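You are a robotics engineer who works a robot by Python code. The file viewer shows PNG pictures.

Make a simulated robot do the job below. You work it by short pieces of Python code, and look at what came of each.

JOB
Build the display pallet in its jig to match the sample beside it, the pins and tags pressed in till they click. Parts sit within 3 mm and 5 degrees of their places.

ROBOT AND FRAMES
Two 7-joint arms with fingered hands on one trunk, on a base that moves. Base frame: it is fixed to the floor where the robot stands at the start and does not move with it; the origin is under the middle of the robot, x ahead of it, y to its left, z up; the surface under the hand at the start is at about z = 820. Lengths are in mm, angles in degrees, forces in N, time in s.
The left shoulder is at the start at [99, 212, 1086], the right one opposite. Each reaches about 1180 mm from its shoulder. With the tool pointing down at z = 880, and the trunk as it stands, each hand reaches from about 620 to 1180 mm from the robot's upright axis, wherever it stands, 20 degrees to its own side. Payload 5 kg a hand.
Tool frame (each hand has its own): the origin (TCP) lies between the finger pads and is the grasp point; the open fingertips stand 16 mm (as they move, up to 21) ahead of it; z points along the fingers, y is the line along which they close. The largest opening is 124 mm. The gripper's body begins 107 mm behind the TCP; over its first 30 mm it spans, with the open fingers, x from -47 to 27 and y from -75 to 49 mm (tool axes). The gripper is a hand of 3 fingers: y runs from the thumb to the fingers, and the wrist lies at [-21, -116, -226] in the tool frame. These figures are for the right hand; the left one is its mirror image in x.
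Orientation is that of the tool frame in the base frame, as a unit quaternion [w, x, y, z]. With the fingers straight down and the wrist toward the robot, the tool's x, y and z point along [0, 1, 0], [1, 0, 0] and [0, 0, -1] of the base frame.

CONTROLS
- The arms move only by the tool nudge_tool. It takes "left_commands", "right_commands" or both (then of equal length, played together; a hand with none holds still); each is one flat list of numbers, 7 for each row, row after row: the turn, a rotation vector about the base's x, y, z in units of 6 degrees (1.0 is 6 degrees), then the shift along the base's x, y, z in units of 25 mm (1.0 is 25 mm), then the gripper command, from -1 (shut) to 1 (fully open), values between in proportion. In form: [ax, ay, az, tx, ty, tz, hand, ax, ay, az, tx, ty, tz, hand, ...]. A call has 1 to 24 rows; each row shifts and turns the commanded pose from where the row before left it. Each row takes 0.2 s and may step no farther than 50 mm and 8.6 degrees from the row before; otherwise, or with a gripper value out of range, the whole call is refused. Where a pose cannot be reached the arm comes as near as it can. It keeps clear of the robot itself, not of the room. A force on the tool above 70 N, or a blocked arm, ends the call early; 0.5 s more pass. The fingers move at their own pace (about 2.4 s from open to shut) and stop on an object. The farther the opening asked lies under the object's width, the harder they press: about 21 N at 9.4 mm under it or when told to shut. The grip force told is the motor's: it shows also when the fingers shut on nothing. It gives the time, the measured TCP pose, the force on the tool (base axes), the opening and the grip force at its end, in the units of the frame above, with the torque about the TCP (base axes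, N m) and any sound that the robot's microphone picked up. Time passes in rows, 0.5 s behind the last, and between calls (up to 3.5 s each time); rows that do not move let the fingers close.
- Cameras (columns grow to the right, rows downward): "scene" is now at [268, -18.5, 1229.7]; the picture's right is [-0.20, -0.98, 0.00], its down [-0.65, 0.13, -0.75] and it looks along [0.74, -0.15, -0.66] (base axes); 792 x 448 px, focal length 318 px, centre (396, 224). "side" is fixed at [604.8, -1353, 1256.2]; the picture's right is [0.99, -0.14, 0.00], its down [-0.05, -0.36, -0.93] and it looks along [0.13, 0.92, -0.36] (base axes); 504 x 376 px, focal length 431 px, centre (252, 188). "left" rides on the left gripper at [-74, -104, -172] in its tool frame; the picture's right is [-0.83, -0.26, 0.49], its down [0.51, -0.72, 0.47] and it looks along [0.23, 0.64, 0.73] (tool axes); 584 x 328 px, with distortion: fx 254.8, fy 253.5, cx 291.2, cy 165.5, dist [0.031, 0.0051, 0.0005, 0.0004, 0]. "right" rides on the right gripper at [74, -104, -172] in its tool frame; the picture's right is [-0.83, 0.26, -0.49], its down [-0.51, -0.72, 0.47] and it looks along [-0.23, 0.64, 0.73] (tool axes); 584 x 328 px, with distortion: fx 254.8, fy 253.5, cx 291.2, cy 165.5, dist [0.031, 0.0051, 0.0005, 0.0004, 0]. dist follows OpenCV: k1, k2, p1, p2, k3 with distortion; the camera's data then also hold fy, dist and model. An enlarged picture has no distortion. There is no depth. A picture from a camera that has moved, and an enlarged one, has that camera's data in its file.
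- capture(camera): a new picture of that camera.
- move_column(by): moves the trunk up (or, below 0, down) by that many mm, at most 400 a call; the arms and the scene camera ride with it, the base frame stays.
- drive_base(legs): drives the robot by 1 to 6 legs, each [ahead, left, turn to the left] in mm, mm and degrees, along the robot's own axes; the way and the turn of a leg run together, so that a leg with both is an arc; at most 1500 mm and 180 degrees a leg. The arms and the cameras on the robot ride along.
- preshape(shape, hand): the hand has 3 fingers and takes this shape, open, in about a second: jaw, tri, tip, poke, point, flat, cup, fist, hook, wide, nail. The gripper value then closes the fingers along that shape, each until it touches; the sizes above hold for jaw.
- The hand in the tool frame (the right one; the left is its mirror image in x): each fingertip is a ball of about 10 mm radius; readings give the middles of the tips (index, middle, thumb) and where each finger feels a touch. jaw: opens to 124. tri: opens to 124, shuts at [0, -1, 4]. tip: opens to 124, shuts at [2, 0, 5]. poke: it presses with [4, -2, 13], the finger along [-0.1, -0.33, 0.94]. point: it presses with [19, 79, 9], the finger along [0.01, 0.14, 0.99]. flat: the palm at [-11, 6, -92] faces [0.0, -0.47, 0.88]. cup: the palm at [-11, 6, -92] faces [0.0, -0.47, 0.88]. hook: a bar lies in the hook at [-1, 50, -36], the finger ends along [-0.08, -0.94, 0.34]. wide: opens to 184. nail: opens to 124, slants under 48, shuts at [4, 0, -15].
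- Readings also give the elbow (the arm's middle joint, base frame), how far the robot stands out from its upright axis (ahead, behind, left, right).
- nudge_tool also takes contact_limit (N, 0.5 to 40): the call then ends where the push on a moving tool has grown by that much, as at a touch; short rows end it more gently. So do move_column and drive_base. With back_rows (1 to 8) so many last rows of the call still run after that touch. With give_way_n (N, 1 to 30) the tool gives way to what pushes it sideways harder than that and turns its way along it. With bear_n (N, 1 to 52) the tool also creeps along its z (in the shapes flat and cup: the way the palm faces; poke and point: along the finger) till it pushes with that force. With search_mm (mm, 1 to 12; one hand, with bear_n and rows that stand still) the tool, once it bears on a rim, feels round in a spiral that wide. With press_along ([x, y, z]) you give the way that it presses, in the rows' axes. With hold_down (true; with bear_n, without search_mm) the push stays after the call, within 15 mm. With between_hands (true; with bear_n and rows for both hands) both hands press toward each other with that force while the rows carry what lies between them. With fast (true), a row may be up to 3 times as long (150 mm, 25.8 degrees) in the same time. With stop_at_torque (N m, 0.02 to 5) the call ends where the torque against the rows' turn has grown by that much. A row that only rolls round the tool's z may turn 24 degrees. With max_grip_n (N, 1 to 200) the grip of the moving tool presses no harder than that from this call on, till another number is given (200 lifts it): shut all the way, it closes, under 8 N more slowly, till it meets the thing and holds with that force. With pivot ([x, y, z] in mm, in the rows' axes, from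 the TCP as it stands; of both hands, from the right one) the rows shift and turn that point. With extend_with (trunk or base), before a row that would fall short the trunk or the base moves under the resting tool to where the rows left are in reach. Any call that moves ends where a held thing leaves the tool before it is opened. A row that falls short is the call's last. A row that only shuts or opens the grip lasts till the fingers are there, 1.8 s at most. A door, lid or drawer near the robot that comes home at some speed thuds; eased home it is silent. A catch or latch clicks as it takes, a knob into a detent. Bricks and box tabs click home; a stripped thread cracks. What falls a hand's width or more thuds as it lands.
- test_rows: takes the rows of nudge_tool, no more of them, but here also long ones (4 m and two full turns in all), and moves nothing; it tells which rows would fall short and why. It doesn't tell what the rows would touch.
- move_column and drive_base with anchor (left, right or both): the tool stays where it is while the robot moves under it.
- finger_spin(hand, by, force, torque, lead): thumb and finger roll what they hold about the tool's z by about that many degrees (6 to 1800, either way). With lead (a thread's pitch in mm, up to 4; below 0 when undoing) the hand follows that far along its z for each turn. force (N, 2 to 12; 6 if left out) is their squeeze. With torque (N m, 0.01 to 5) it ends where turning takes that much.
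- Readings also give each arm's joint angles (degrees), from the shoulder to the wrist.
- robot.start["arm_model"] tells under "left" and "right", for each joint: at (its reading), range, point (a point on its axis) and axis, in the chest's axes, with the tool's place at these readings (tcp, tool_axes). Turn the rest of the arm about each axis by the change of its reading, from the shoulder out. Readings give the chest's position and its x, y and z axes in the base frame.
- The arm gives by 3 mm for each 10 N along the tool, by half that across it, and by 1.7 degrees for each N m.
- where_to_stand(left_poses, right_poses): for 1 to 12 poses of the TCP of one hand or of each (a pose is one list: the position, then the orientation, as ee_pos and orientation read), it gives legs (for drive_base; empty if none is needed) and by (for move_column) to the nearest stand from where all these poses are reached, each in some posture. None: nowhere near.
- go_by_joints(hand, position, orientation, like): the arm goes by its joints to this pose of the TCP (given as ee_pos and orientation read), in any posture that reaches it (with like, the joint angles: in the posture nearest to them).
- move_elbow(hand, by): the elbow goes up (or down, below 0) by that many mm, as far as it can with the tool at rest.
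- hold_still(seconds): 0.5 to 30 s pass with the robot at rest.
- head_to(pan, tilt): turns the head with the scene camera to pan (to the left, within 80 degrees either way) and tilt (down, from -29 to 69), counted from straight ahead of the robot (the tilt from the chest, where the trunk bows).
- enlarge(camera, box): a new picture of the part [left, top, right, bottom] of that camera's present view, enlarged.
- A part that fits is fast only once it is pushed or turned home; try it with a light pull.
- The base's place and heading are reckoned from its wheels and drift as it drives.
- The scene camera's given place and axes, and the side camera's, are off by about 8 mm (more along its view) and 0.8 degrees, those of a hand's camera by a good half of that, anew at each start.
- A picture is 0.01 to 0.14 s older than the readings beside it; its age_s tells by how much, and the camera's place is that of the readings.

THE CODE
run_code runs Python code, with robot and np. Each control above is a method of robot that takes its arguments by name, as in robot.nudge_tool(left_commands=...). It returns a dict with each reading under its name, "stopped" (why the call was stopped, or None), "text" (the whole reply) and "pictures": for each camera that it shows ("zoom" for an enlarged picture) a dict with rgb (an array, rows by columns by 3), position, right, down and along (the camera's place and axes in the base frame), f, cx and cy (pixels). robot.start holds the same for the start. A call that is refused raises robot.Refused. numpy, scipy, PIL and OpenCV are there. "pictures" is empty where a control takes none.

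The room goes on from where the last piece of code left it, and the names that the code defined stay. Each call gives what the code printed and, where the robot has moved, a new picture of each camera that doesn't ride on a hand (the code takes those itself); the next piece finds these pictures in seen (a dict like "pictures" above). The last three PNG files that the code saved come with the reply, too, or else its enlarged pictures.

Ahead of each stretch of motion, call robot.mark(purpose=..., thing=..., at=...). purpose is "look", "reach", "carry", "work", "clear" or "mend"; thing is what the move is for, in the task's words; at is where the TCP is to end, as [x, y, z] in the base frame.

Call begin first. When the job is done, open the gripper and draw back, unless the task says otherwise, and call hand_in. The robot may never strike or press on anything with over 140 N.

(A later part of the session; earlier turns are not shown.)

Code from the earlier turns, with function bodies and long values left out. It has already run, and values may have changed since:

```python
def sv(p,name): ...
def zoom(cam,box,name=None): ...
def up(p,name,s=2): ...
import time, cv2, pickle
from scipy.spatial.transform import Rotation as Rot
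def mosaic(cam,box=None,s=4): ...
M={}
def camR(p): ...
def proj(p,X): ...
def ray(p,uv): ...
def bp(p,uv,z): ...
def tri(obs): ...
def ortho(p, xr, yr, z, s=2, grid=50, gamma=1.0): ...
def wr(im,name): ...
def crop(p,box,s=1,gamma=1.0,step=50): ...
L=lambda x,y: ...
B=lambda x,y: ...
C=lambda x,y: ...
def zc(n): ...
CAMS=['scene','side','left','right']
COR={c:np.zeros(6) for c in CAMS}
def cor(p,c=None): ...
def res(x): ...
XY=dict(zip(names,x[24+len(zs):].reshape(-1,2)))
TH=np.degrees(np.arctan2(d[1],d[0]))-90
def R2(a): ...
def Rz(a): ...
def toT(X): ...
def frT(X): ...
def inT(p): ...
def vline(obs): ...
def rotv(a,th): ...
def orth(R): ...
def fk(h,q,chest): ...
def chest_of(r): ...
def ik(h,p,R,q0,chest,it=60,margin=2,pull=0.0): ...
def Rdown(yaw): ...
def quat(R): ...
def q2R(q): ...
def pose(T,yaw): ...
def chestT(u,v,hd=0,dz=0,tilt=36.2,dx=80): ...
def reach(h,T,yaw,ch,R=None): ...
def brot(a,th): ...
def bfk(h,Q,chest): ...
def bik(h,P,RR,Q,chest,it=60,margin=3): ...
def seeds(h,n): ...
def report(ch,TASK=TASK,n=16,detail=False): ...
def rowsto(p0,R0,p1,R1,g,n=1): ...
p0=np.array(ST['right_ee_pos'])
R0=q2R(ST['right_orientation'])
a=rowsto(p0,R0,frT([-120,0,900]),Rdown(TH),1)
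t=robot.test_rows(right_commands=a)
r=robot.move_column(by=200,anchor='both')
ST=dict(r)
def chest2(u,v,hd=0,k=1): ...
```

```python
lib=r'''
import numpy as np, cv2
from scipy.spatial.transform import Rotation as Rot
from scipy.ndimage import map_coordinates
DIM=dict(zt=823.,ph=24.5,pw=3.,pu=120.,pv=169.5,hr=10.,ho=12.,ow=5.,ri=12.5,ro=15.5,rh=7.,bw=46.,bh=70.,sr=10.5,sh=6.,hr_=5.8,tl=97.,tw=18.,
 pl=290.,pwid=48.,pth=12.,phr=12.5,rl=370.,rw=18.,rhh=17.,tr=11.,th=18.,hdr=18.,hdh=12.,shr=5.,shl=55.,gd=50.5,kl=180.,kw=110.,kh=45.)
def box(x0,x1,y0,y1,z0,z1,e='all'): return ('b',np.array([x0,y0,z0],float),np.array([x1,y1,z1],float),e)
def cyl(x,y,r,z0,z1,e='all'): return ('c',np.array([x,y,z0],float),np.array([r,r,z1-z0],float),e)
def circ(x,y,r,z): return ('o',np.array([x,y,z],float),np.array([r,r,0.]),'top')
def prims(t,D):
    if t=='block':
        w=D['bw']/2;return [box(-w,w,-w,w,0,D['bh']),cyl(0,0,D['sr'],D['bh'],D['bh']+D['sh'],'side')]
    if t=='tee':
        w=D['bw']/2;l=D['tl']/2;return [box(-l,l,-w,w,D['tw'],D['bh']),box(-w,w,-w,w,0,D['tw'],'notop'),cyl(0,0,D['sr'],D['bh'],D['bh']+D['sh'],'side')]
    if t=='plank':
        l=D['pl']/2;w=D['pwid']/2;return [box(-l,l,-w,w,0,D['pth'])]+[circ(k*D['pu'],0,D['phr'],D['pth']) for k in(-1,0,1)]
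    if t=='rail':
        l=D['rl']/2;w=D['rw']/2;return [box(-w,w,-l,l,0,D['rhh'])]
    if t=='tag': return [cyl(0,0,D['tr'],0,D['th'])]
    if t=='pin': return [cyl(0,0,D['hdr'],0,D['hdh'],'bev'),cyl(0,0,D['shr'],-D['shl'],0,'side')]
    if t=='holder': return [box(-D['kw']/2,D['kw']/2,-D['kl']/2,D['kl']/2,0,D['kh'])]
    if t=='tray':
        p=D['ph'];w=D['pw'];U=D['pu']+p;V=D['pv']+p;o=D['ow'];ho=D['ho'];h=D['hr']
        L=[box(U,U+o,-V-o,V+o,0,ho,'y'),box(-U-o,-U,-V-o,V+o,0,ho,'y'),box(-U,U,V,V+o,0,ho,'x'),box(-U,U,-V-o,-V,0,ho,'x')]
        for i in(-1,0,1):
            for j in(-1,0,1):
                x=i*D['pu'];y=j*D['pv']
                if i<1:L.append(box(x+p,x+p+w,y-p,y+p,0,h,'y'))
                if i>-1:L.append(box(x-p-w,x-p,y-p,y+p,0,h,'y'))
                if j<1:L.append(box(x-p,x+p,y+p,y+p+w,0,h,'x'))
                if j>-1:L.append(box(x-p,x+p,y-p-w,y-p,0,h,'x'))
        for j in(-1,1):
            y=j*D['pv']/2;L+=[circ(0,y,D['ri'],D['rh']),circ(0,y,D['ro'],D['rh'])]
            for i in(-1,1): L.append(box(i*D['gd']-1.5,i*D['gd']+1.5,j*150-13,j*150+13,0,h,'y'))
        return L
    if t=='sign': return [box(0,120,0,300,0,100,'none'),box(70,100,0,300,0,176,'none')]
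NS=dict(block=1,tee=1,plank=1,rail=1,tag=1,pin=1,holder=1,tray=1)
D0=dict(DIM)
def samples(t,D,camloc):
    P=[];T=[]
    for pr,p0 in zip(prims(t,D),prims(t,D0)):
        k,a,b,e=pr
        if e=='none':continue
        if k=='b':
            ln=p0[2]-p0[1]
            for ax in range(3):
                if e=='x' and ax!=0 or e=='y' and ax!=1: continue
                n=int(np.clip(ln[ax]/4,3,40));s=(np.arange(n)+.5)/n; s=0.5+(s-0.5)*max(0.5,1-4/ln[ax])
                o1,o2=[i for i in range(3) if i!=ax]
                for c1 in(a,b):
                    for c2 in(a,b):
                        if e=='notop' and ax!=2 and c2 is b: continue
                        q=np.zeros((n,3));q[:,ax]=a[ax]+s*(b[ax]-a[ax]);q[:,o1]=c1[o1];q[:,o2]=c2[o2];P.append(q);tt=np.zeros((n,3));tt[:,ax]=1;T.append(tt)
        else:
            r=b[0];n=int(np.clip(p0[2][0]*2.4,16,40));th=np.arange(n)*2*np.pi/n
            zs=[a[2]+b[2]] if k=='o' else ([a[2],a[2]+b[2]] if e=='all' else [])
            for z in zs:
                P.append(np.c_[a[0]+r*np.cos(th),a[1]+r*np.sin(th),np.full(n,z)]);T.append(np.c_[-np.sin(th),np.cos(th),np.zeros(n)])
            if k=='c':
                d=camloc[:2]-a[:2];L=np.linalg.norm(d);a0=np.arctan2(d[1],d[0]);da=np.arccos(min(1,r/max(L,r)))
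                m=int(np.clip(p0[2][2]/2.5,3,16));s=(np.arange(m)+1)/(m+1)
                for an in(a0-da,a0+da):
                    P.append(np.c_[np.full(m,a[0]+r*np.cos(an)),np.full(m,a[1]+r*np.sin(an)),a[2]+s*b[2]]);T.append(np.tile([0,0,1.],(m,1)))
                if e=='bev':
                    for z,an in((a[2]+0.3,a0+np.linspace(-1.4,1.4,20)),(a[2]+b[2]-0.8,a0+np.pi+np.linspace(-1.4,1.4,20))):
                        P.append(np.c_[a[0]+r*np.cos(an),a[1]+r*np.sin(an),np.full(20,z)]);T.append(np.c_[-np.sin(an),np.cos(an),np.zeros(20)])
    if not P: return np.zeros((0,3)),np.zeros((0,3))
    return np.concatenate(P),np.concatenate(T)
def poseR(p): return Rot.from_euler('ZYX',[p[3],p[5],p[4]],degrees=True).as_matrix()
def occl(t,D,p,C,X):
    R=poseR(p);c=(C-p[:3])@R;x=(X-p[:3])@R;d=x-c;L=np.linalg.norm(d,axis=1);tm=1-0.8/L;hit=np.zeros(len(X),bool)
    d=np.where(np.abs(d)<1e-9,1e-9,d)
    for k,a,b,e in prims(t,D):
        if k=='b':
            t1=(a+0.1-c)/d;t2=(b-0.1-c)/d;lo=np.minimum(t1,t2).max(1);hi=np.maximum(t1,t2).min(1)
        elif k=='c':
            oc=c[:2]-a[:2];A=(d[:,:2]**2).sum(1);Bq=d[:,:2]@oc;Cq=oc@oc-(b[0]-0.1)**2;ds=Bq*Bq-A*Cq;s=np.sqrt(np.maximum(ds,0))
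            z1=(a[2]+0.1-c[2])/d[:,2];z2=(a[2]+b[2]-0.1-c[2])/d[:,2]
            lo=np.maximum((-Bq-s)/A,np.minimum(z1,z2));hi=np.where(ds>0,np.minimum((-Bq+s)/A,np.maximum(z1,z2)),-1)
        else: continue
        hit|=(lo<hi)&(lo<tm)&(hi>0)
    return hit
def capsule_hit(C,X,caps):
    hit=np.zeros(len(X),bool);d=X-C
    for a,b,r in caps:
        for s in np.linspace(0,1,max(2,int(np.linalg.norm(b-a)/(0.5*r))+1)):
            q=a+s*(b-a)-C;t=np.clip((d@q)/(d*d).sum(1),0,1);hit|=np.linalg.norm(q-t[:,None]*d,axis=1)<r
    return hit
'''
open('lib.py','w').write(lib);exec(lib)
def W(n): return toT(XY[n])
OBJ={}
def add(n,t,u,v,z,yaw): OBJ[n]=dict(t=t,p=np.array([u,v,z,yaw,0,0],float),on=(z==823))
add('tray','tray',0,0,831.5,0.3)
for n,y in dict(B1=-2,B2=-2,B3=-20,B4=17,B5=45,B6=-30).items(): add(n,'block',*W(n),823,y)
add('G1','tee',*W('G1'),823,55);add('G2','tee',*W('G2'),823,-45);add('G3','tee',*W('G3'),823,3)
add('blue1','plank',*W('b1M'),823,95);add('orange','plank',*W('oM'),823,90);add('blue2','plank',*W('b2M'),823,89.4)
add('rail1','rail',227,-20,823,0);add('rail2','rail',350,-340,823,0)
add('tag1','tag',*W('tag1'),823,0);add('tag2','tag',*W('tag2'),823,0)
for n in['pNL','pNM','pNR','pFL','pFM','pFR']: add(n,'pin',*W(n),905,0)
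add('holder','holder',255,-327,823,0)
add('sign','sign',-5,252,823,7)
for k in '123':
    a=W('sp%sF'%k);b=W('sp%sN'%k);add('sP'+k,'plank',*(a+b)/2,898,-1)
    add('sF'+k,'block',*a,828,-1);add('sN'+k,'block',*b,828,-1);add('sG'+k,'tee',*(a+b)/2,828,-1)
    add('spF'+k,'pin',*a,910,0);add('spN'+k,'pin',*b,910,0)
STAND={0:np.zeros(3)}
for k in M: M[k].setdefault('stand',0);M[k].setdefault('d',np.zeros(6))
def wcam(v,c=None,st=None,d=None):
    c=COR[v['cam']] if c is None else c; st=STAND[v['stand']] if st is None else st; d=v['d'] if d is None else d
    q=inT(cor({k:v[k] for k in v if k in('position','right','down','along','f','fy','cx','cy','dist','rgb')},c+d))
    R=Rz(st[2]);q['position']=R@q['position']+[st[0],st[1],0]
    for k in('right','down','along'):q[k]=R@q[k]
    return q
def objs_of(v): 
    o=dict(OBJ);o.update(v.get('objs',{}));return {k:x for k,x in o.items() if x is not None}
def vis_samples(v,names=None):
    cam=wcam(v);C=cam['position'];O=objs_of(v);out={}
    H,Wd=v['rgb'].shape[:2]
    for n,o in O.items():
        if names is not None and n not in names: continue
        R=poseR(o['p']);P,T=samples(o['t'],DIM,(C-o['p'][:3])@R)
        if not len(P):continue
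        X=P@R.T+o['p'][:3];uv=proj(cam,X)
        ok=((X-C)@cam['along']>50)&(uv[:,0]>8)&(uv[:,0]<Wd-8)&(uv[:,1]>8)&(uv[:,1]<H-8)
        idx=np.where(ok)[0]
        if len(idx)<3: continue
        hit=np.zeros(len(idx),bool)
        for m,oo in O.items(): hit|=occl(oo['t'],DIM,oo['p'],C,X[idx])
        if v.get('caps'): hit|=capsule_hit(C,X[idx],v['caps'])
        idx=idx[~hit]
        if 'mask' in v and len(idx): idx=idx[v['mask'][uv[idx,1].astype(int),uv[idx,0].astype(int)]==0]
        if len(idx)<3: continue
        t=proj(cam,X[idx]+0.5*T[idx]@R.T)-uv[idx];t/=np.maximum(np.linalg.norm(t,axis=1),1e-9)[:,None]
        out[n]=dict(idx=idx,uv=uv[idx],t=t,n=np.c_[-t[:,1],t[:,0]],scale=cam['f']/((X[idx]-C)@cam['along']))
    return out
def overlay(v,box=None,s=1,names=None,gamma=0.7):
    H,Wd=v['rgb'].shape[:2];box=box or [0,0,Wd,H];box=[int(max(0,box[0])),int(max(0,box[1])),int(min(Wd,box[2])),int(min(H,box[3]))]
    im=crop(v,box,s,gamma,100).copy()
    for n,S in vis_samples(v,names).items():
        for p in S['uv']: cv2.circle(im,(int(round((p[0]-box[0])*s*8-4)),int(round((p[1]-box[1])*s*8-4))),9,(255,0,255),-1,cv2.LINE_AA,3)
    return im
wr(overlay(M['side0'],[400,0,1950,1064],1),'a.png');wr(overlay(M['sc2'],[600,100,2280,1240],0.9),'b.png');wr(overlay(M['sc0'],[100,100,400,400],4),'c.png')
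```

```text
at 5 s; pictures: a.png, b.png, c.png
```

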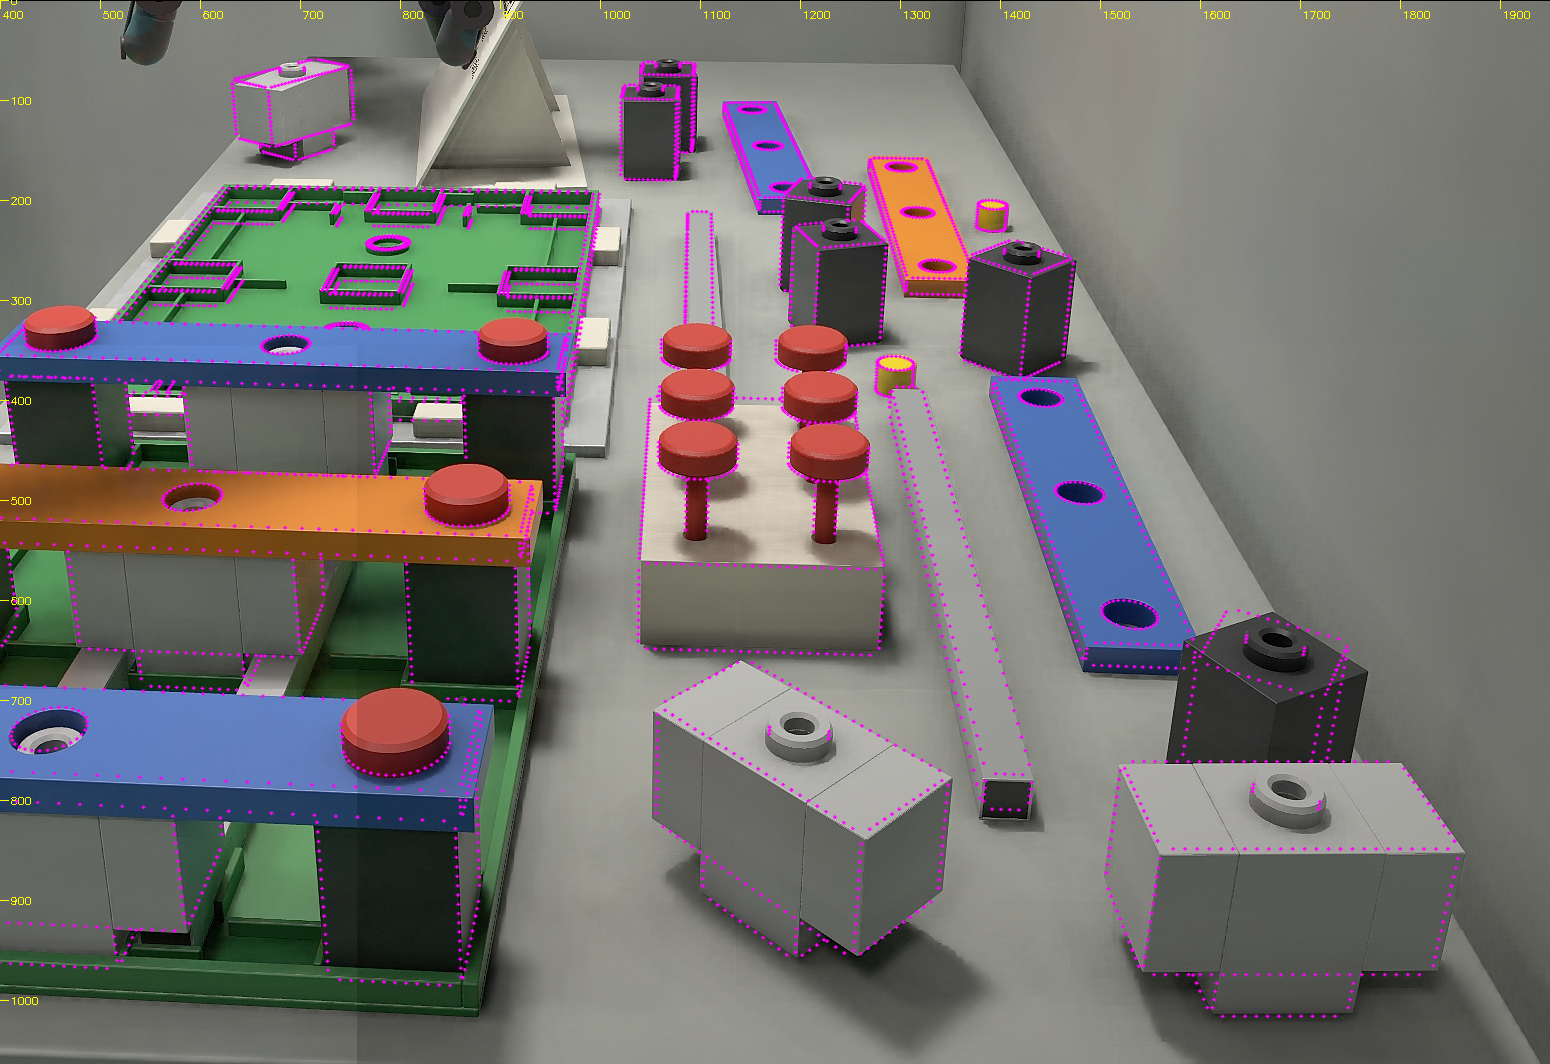

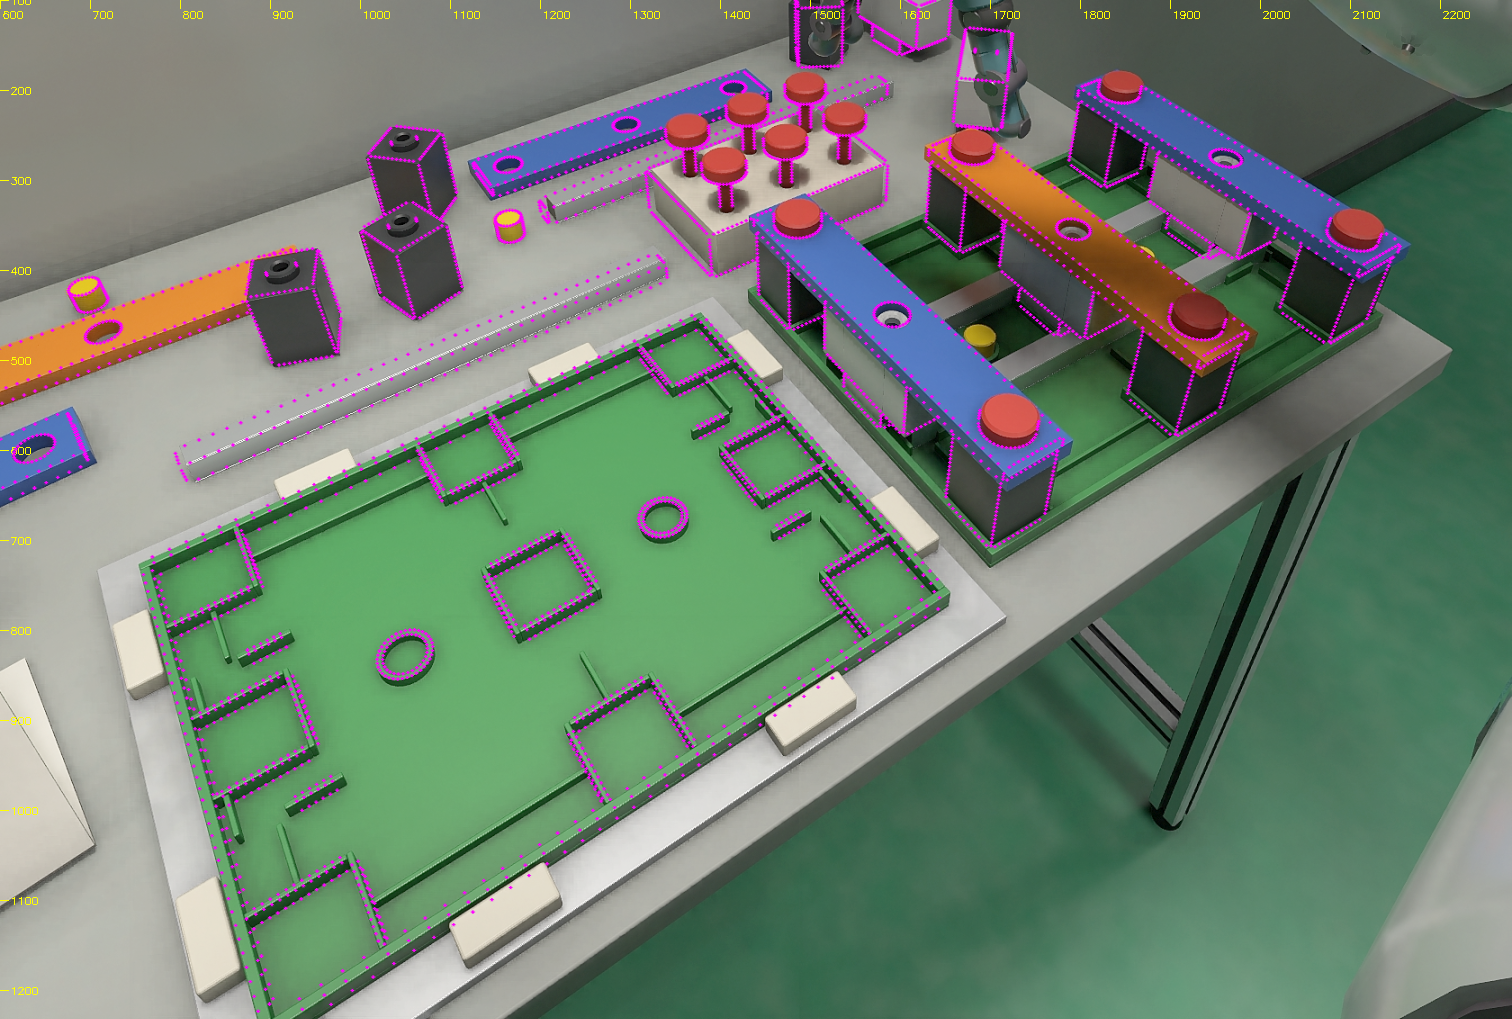

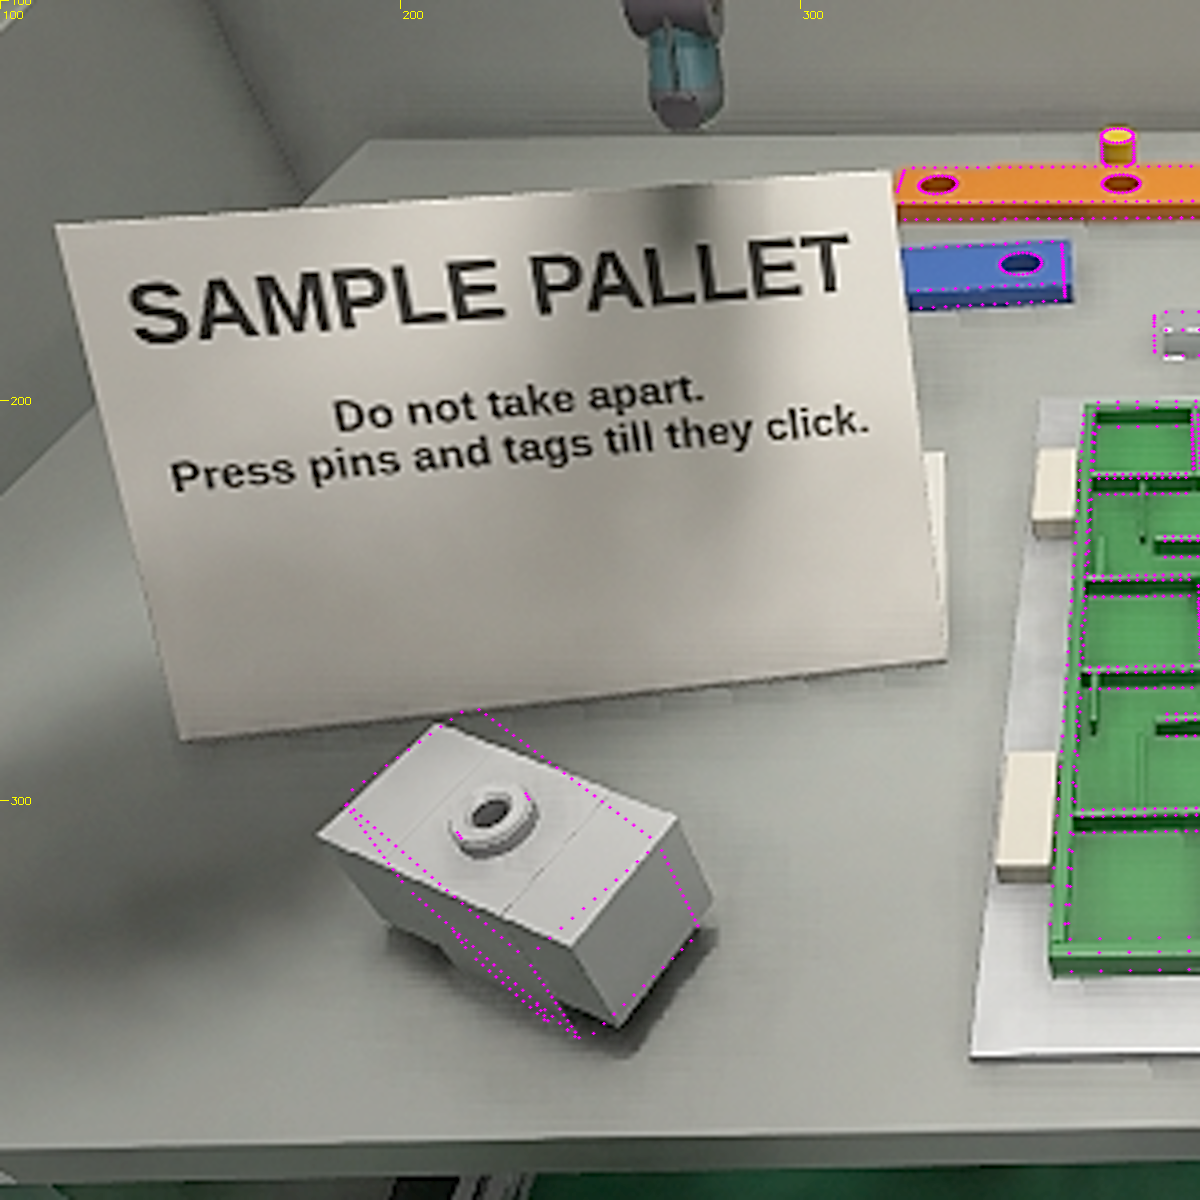

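```python
lib2=r'''
def handcaps(r,h,stand,grow=3):
    p=np.array(r[h+'_ee_pos'],float);R=q2R(r[h+'_orientation']);sx=1 if h=='right' else -1
    ti,tm,tt=[np.array(t,float) for t in r[h+'_fingertips']]
    C=[]
    for t,kx in((ti,13*sx),(tm,-18*sx)):
        o=(t[1]-10)/61
        dip=t+[0,10-3*o,-17];pip=np.array([(t[0]+kx)/2,42+34*o,-42-7*o]);mcp=np.array([kx,33,-99.])
        C+=[(t,dip,11),(dip,pip,12),(pip,mcp,14)]
    o=(-tt[1]-11)/61
    ip=tt+[0,-12+17*o,-21];mcp=np.array([3*sx,-42-15*o,-62.]);base=np.array([0,-49,-120.])
    C+=[(tt,ip,12),(ip,mcp,14),(mcp,base,22)]
    for x in(5,-20):C.append((np.array([x*sx,25,-108.]),np.array([x*sx*0.8-8*sx,-70,-160.]),24))
    C.append((np.array([-21*sx,-82,-180.]),np.array([-21*sx,-116,-226.]),42))
    st=STAND[stand];Rs=Rz(st[2])
    w=lambda X:Rs@toT(X)+[st[0],st[1],0]
    out=[(w(p+R@a),w(p+R@b),rad+grow) for a,b,rad in C]
    _,_,pts,_=fk(h,r[h+'_joint angles'],chest_of(r))
    out+=[(w(pts[5]),w(pts[3]),55),(w(0.6*pts[5]+0.4*pts[4]),w(0.1*pts[5]+0.9*pts[4]),95),(w(pts[3]),w(pts[1]),70)]
    return out
def setcaps(v,r):
    v['caps']=[c for h in('left','right') for c in handcaps(r,h,v['stand'])]
    C=wcam(v)['position']
    def far(a,b,rad):
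        t=np.clip((C-a)@(b-a)/((b-a)@(b-a)),0,1);return np.linalg.norm(a+t*(b-a)-C)>rad+5
    v['caps']=[c for c in v['caps'] if far(*c)]
    v['rd']={k:r[k] for k in r if k not in('pictures','text')}
def featimg(v):
    if 'feat' not in v:
        im=np.sqrt(np.asarray(v['rgb']).astype(np.float32)/255)*255
        v['feat']=cv2.GaussianBlur(im,(0,0),0.8)
    return v['feat']
def match(v,S,wmm,minpx=2.0,thr=2.0):
    F=featimg(v);uv=S['uv'];n=S['n'];t=S['t']
    w=np.maximum(wmm*S['scale'],minpx);K=int(np.ceil(w.max()*2))+3;s=np.arange(-K,K+1)*0.5
    pr=0
    for o in(-1.5,0,1.5):
        g=(uv[:,None]+s[None,:,None]*n[:,None]+o*t[:,None]-0.5).astype(np.float32)
        pr=pr+cv2.remap(F,g[...,0],g[...,1],cv2.INTER_CUBIC,borderMode=cv2.BORDER_REPLICATE)/3
    G=np.zeros(pr.shape[:2]);G[:,1:-1]=np.linalg.norm(pr[:,2:]-pr[:,:-2],axis=2)
    pk=np.zeros_like(G,bool);pk[:,1:-1]=(G[:,1:-1]>=G[:,2:])&(G[:,1:-1]>G[:,:-2])
    sc=np.where(pk&(np.abs(s)[None]<=w[:,None])&(G>thr),np.sqrt(G)*np.exp(-0.5*(s[None]/(0.6*w[:,None]))**2),0)
    j=sc.argmax(1);ok=sc.max(1)>0;j=np.clip(j,1,len(s)-2);i=np.arange(len(j))
    a,b,c=G[i,j-1],G[i,j],G[i,j+1];off=s[j]+0.5*np.clip(0.5*(a-c)/np.minimum(a-2*b+c,-1e-6),-1,1)
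    return ok,off,np.clip(b/12,0.15,1)
def getp(h):
    if h[0]=='cam':return COR[h[1]][h[2]]
    if h[0]=='view':return M[h[1]]['d'][h[2]]
    if h[0]=='stand':return STAND[h[1]][h[2]]
    if h[0]=='obj':return OBJ[h[1]]['p'][h[2]]
    if h[0]=='vobj':return M[h[3]]['objs'][h[1]]['p'][h[2]]
    if h[0]=='dim':return DIM[h[1]]
def setp(h,x):
    if h[0]=='cam':COR[h[1]][h[2]]=x
    elif h[0]=='view':M[h[1]]['d'][h[2]]=x
    elif h[0]=='stand':STAND[h[1]][h[2]]=x
    elif h[0]=='obj':OBJ[h[1]]['p'][h[2]]=x
    elif h[0]=='vobj':M[h[3]]['objs'][h[1]]['p'][h[2]]=x
    elif h[0]=='dim':DIM[h[1]]=x
def opose(o):
    if o.get('on'): o['p'][2]=DIM['zt']
    if 'onT' in o: o['p'][2]=OBJ['tray']['p'][2]+o['onT']
    return o['p']
USES=dict(block={'bw','bh','sr','sh'},tee={'bw','bh','sr','sh','tl','tw'},plank={'pl','pwid','pth','phr','pu'},rail={'rl','rw','rhh'},tag={'tr','th'},pin={'hdr','hdh','shr'},holder={'kl','kw','kh'},tray={'ph','pw','pu','pv','hr','ho','ow','ri','ro','rh','gd'},sign=set())
def fit(views,free,sched=(4,2.5,1.5,1,0.7),names=None,prior={},verbose=True,sig=0.35):
    free=list(free);x00=np.array([getp(h) for h in free],float)
    for wmm in sched:
        rows=[];stat={}
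        for o in OBJ.values(): opose(o)
        for k in views:
            v=M[k];O=objs_of(v);cam=wcam(v)
            for o in O.values(): opose(o)
            camh={}
            for i,h in enumerate(free):
                if (h[0]=='cam' and h[1]==v['cam']) or (h[0]=='view' and h[1]==k) or (h[0]=='stand' and h[1]==v['stand']):
                    x=getp(h);setp(h,x+0.01);camh[i]=wcam(v);setp(h,x)
            nm=names.get(k) if isinstance(names,dict) else names
            for n,S in vis_samples(v,nm).items():
                if O[n].get('skip'): continue
                ok,off,wt=match(v,S,wmm)
                if ok.sum()<3: continue
                o=O[n];idx=S['idx'][ok];nn=S['n'][ok];uv=S['uv'][ok];sc=S['scale'][ok]
                cl=(cam['position']-o['p'][:3])@poseR(o['p']);P0_=samples(o['t'],DIM,cl)[0][idx]
                def XX(P=P0_): p=opose(o);return P@poseR(p).T+p[:3]
                X=XX();J=np.zeros((len(idx),len(free)))
                for i,h in enumerate(free):
                    if i in camh: J[:,i]=((proj(camh[i],X)-uv)*nn).sum(1)/0.01
                    elif (h[0]=='obj' and (OBJ[h[1]] is o or (h[1]=='tray' and 'onT' in o))) or (h[0]=='vobj' and M[h[3]]['objs'][h[1]] is o) or (h[0]=='dim' and (h[1] in USES[o['t']] or (h[1]=='zt' and o.get('on')))):
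                        x=getp(h);setp(h,x+0.01)
                        X2=XX(samples(o['t'],DIM,cl)[0][idx]) if h[0]=='dim' else XX()
                        setp(h,x);opose(o);J[:,i]=((proj(cam,X2)-uv)*nn).sum(1)/0.01
                s_=np.sqrt((sig*sc)**2+0.4**2)
                rows.append((J/s_[:,None],off[ok]/s_,wt[ok]*min(1,(60/len(idx))**0.5)*0.3,np.maximum(1,wmm*sc/s_*0.5)))
                stat[(k,n)]=(int(ok.sum()),len(ok),float(np.median(np.abs(off[ok]/sc))))
        if not rows: print('no edges');return
        J,e,w0,cc=[np.concatenate([r_[i] for r_ in rows]) for i in range(4)]
        x=np.array([getp(h) for h in free],float)
        pm=np.zeros(len(free));ps=np.zeros(len(free))
        for i,h in enumerate(free):
            if h in prior: pm[i],ps[i]=prior[h]
            elif h[0]=='cam':
                kk=1 if h[1] in('scene','side') else 0.55;ps[i]=kk*[.5,.5,.5,4,4,7][h[2]]
            elif h[0]=='view': ps[i]=[.08,.08,.08,.6,.6,.6][h[2]]
            else: pm[i]=x00[i];ps[i]=10 if h[0]!='dim' else 3
        dx=np.zeros(len(free))
        for it in range(6):
            r_=e-J@dx;w=w0/(1+(r_/cc)**2)
            A=(J*w[:,None]).T@J+np.diag(1/ps**2);dx=np.linalg.solve(A,(J*w[:,None]).T@e+(pm-x)/ps**2)
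        for h,xx in zip(free,x+dx): setp(h,xx)
    for o in OBJ.values(): opose(o)
    sd=np.sqrt(np.diag(np.linalg.inv(A)))
    if verbose:
        g={}
        for h,s_ in zip(free,sd): g.setdefault((h[0],h[1]) if h[0]!='dim' else ('dim',''),[]).append(('%s='%h[1] if h[0]=='dim' else '')+'%.2f(%.2f)'%(getp(h),s_))
        for k,vv in g.items(): print(k[0],k[1],' '.join(vv))
    return stat
def F_obj(n,ii=(0,1,3)): return [('obj',n,i) for i in ii]
def F_cam(c): return [('cam',c,i) for i in range(6)]
def F_view(k): return [('view',k,i) for i in range(6)]
def F_stand(k): return [('stand',k,i) for i in range(3)]
'''
open('lib2.py','w').write(lib2);exec(lib2)
for k in M: setcaps(M[k],robot.start if k!='sc2' else ST)
OBJ['B6']['p'][3]=35;OBJ['G1']['p'][3]=67;OBJ['G3']['p'][3]=2
DIM.update(pl=298,pwid=50,rl=368,rhh=15,tl=98);OBJ['rail1']['p'][1]=-22;OBJ['rail2']['p'][1]=-344
OBJ['sign']['skip']=True
for n in OBJ:
    if n[:2] in('sF','sN','sG'): OBJ[n]['skip']=True
def allfree():
    fr=[]
    for n,o in OBJ.items():
        if o.get('skip'):continue
        fr+=F_obj(n,{'tag':(0,1),'pin':(0,1,2),'tray':(0,1,2,3)}.get(o['t'],(0,1,3)))
        if n[:2]=='sP': fr+=F_obj(n,(2,))
    return fr
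V0=['sc0','sc1','sc2','side0','r0','l0']
t0=time.time()
fr=allfree()+[('dim',d) for d in 'pl pwid rl rhh rw tl kl kw kh'.split()]
fit(V0,fr,(6,5,4,3),verbose=False)
fr=allfree()+[('dim',d) for d in DIM if d not in('hr_','shl','sh')]+sum([F_cam(c) for c in CAMS],[])+sum([F_view(k) for k in V0 if k!='side0'],[])
st=fit(V0,fr,(3,2,1.5,1.2,1,0.8,0.8))
print(time.time()-t0)
wr(overlay(M['side0'],[400,0,1950,1064],1),'a.png');wr(overlay(M['r0'],[0,0,1300,978],1.15),'b.png');wr(overlay(M['l0'],[700,0,1714,978],1.2),'c.png')
```

```text
obj tray -0.70(0.94) -0.07(0.91) 834.92(1.34) 0.34(0.09)
obj B1 198.10(1.28) 403.18(1.24) 7.17(0.36)
obj B2 185.08(1.21) 320.19(1.15) 5.54(0.24)
obj B3 314.25(1.20) 58.99(1.16) -16.45(0.17)
obj B4 317.70(1.19) -32.42(1.17) 18.66(0.19)
obj B5 428.78(1.32) -70.86(1.30) 44.89(0.22)
obj B6 449.78(1.54) -515.38(1.58) 29.46(0.34)
obj G1 -130.98(1.10) 368.38(1.11) 67.29(0.21)
obj G2 262.99(1.43) -581.22(1.47) -43.66(0.15)
obj G3 425.34(1.59) -608.34(1.64) 3.31(0.20)
obj blue1 287.33(1.33) 364.49(1.27) 94.86(0.10)
obj orange 397.25(1.33) 187.45(1.28) 89.94(0.10)
obj blue2 429.39(1.37) -275.79(1.38) 89.33(0.10)
obj rail1 231.72(1.11) -23.98(1.09) 1.29(0.10)
obj rail2 350.70(1.32) -347.10(1.35) -0.29(0.10)
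obj tag1 456.02(1.41) 191.63(1.35)
obj tag2 348.90(1.24) -121.79(1.22)
obj pNL 225.63(1.17) -268.31(1.17) 906.57(1.32)
obj pNM 225.96(1.20) -328.23(1.21) 906.52(1.32)
obj pNR 226.29(1.24) -388.11(1.26) 906.53(1.32)
obj pFL 285.53(1.22) -267.93(1.22) 906.58(1.32)
obj pFM 285.82(1.26) -327.84(1.27) 906.51(1.32)
obj pFR 286.20(1.29) -387.80(1.31) 906.66(1.32)
obj holder 255.85(1.22) -327.98(1.23) 0.34(0.11)
obj sP1 10.13(1.03) -274.68(1.02) -0.76(0.10) 897.26(1.32)
obj spF1 129.96(1.10) -276.37(1.10) 910.81(1.32)
obj spN1 -109.64(1.00) -273.15(0.99) 910.79(1.32)
obj sP2 7.76(1.16) -444.41(1.17) -0.77(0.11) 897.25(1.32)
obj spF2 127.58(1.22) -446.07(1.25) 910.67(1.32)
obj spN2 -112.02(1.14) -442.75(1.14) 910.69(1.32)
obj sP3 5.45(1.34) -614.04(1.35) -0.79(0.11) 897.26(1.32)
obj spF3 125.29(1.39) -615.84(1.43) 910.76(1.32)
obj spN3 -114.32(1.32) -612.51(1.33) 910.77(1.32)
dim  zt=823.22(1.35) ph=24.80(0.06) pw=2.31(0.07) pu=119.81(0.20) pv=169.69(0.28) hr=10.06(0.11) ho=10.36(0.13) ow=5.16(0.09) ri=12.59(0.14) ro=15.40(0.19) rh=5.85(0.21) bw=47.55(0.09) bh=69.07(0.13) sr=11.81(0.08) tl=99.49(0.23) tw=20.62(0.15) pl=299.42(0.49) pwid=51.87(0.11) pth=13.34(0.06) phr=12.57(0.05) rl=369.11(0.64) rw=20.19(0.13) rhh=17.85(0.12) tr=11.69(0.06) th=18.43(0.11) hdr=17.81(0.05) hdh=12.00(3.00) shr=4.78(0.05) gd=50.79(0.15) kl=169.65(0.33) kw=109.74(0.24) kh=44.21(0.13)
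cam scene 0.01(0.05) -0.07(0.08) -0.07(0.07) -8.23(0.98) 0.07(1.13) -3.66(1.28)
cam side -0.86(0.01) -0.03(0.09) -0.14(0.04) 3.16(2.02) -7.74(1.31) 0.84(2.10)
cam left -0.13(0.10) -0.17(0.09) 0.16(0.10) 2.08(1.20) 1.07(1.17) -3.88(1.29)
cam right 0.08(0.09) 0.31(0.09) 0.11(0.10) 1.15(1.17) 3.20(1.10) 5.12(1.35)
view sc0 0.00(0.05) 0.01(0.05) -0.00(0.05) -0.25(0.53) -0.21(0.45) 0.11(0.49)
view sc1 0.00(0.05) -0.00(0.05) -0.00(0.05) -0.03(0.41) 0.06(0.39) -0.29(0.39)
view sc2 0.00(0.05) -0.01(0.05) 0.00(0.05) 0.09(0.43) 0.15(0.42) 0.16(0.44)
view r0 0.01(0.08) 0.03(0.08) 0.01(0.08) 0.09(0.58) 0.24(0.58) 0.12(0.59)
view l0 -0.01(0.08) -0.01(0.08) 0.01(0.08) 0.15(0.58) 0.08(0.58) -0.09(0.59)
102.46957397460938
at 5 s; pictures: a.png, b.png, c.png
```

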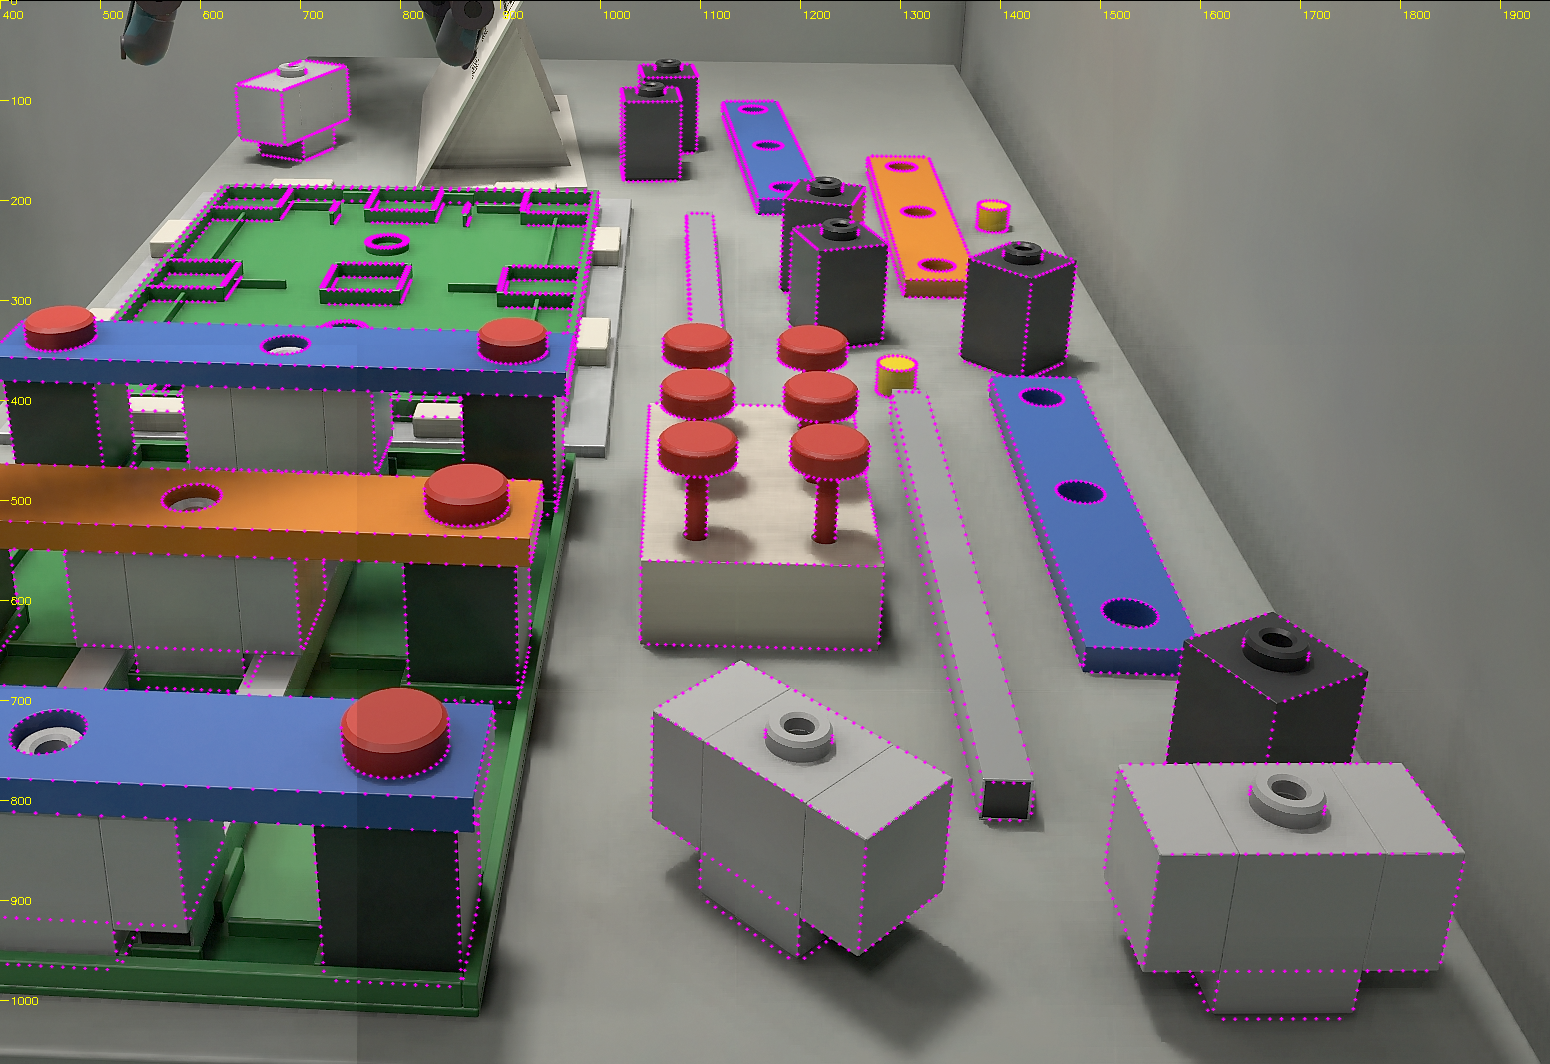

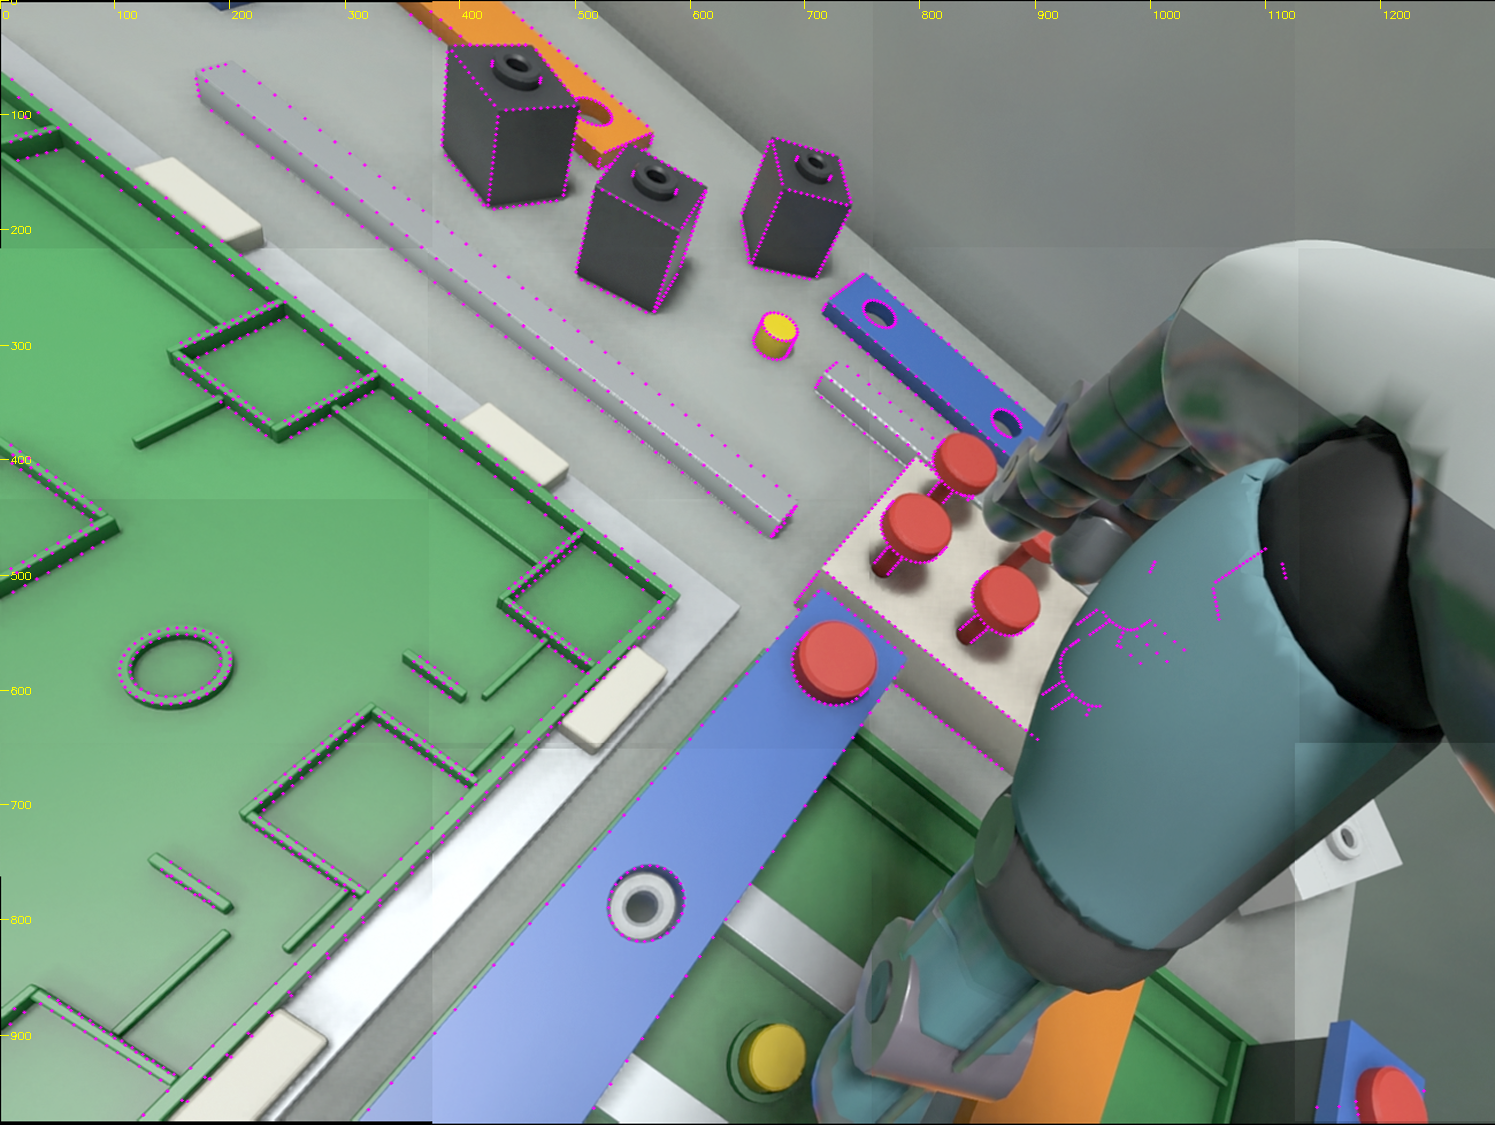

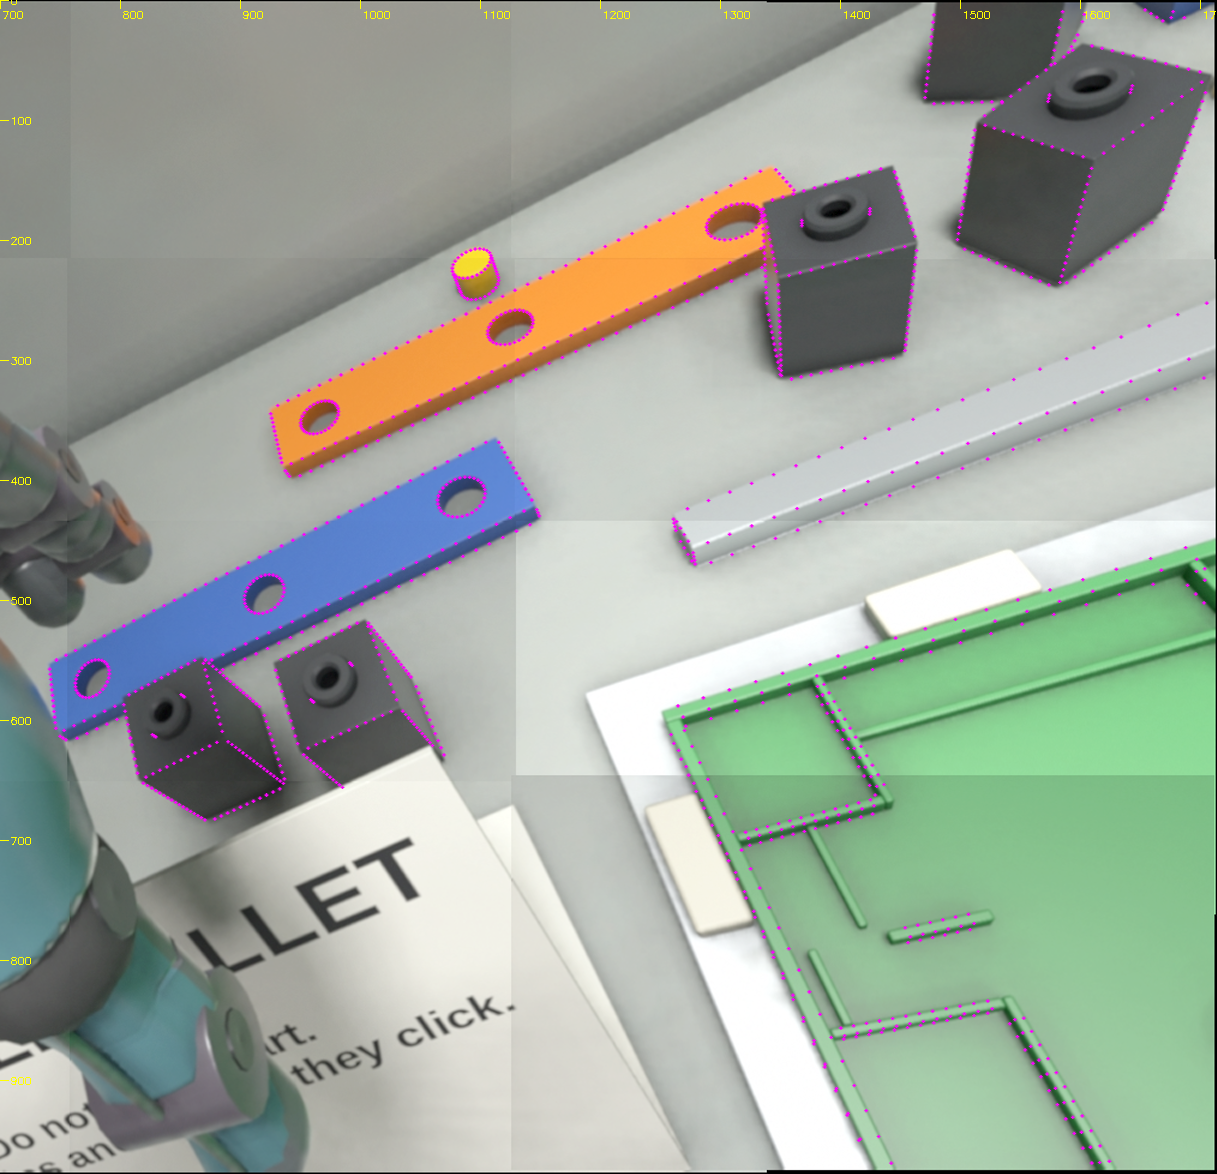

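```python
DIM.update(pu=120,pv=170,pl=300,rl=370,kl=170,kw=110)
M['scA']=mosaic('scene',[380,30,792,300],2);M['scA'].update(stand=0,d=np.zeros(6))
M['sideA']=mosaic('side',[0,0,270,376],2);M['sideA'].update(stand=0,d=np.zeros(6))
def drawsph(im,cam,X,rad,s=1,off=(0,0),col=(255,0,255)):
    uv=proj(cam,X);z=(X-cam['position'])@cam['along']
    d=X-cam['position'];L=np.linalg.norm(d);d=d/L;a=np.cross(d,[0,0,1.]);a/=np.linalg.norm(a);b=np.cross(d,a);th=np.linspace(0,6.3,40)
    k=rad/L;P=X-d*rad*k+rad*np.sqrt(max(1-k*k,0))*(np.outer(np.cos(th),a)+np.outer(np.sin(th),b))
    cv2.polylines(im,[((proj(cam,P)-off)*s).astype(np.int32)],False,col,1,cv2.LINE_AA)
for k,fn in(('scA','a.png'),('sideA','b.png')):
    v=M[k];cam=wcam(v);im=crop(v,[0,0,v['rgb'].shape[1],v['rgb'].shape[0]],1.6,0.7,0).copy()
    for h in('right','left'):
        _,_,pts,ax=fk(h,ST[h+'_joint angles'],chest_of(ST));pts=toT(pts);d=(pts[4]-pts[5])/300
        for s_,rad in((0,45),(70,55),(130,75),(190,85),(250,70),(320,50)):
            X=pts[5]+s_*d
            if (X-cam['position'])@cam['along']>100: drawsph(im,cam,X,rad,1.6)
        if h=='right': drawsph(im,cam,pts[3],60,1.6,col=(0,255,255));drawsph(im,cam,pts[6],45,1.6,col=(0,255,255))
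    wr(im,fn)
cs=wcam(M['sideA'])
for uv in [(100,510),(120,520),(60,410)]:
    d=ray(cs,uv);print([ (cs['position']+d*(vv-cs['position'][1])/d[1]).round(0) for vv in(0,116)])
```

```text
[array([-443.,    0.,  591.]), array([-513.,  116.,  519.])]
[array([-415.,    0.,  574.]), array([-482.,  116.,  501.])]
[array([-473.,    0.,  755.]), array([-546.,  116.,  701.])]
at 5 s; pictures: a.png, b.png
```

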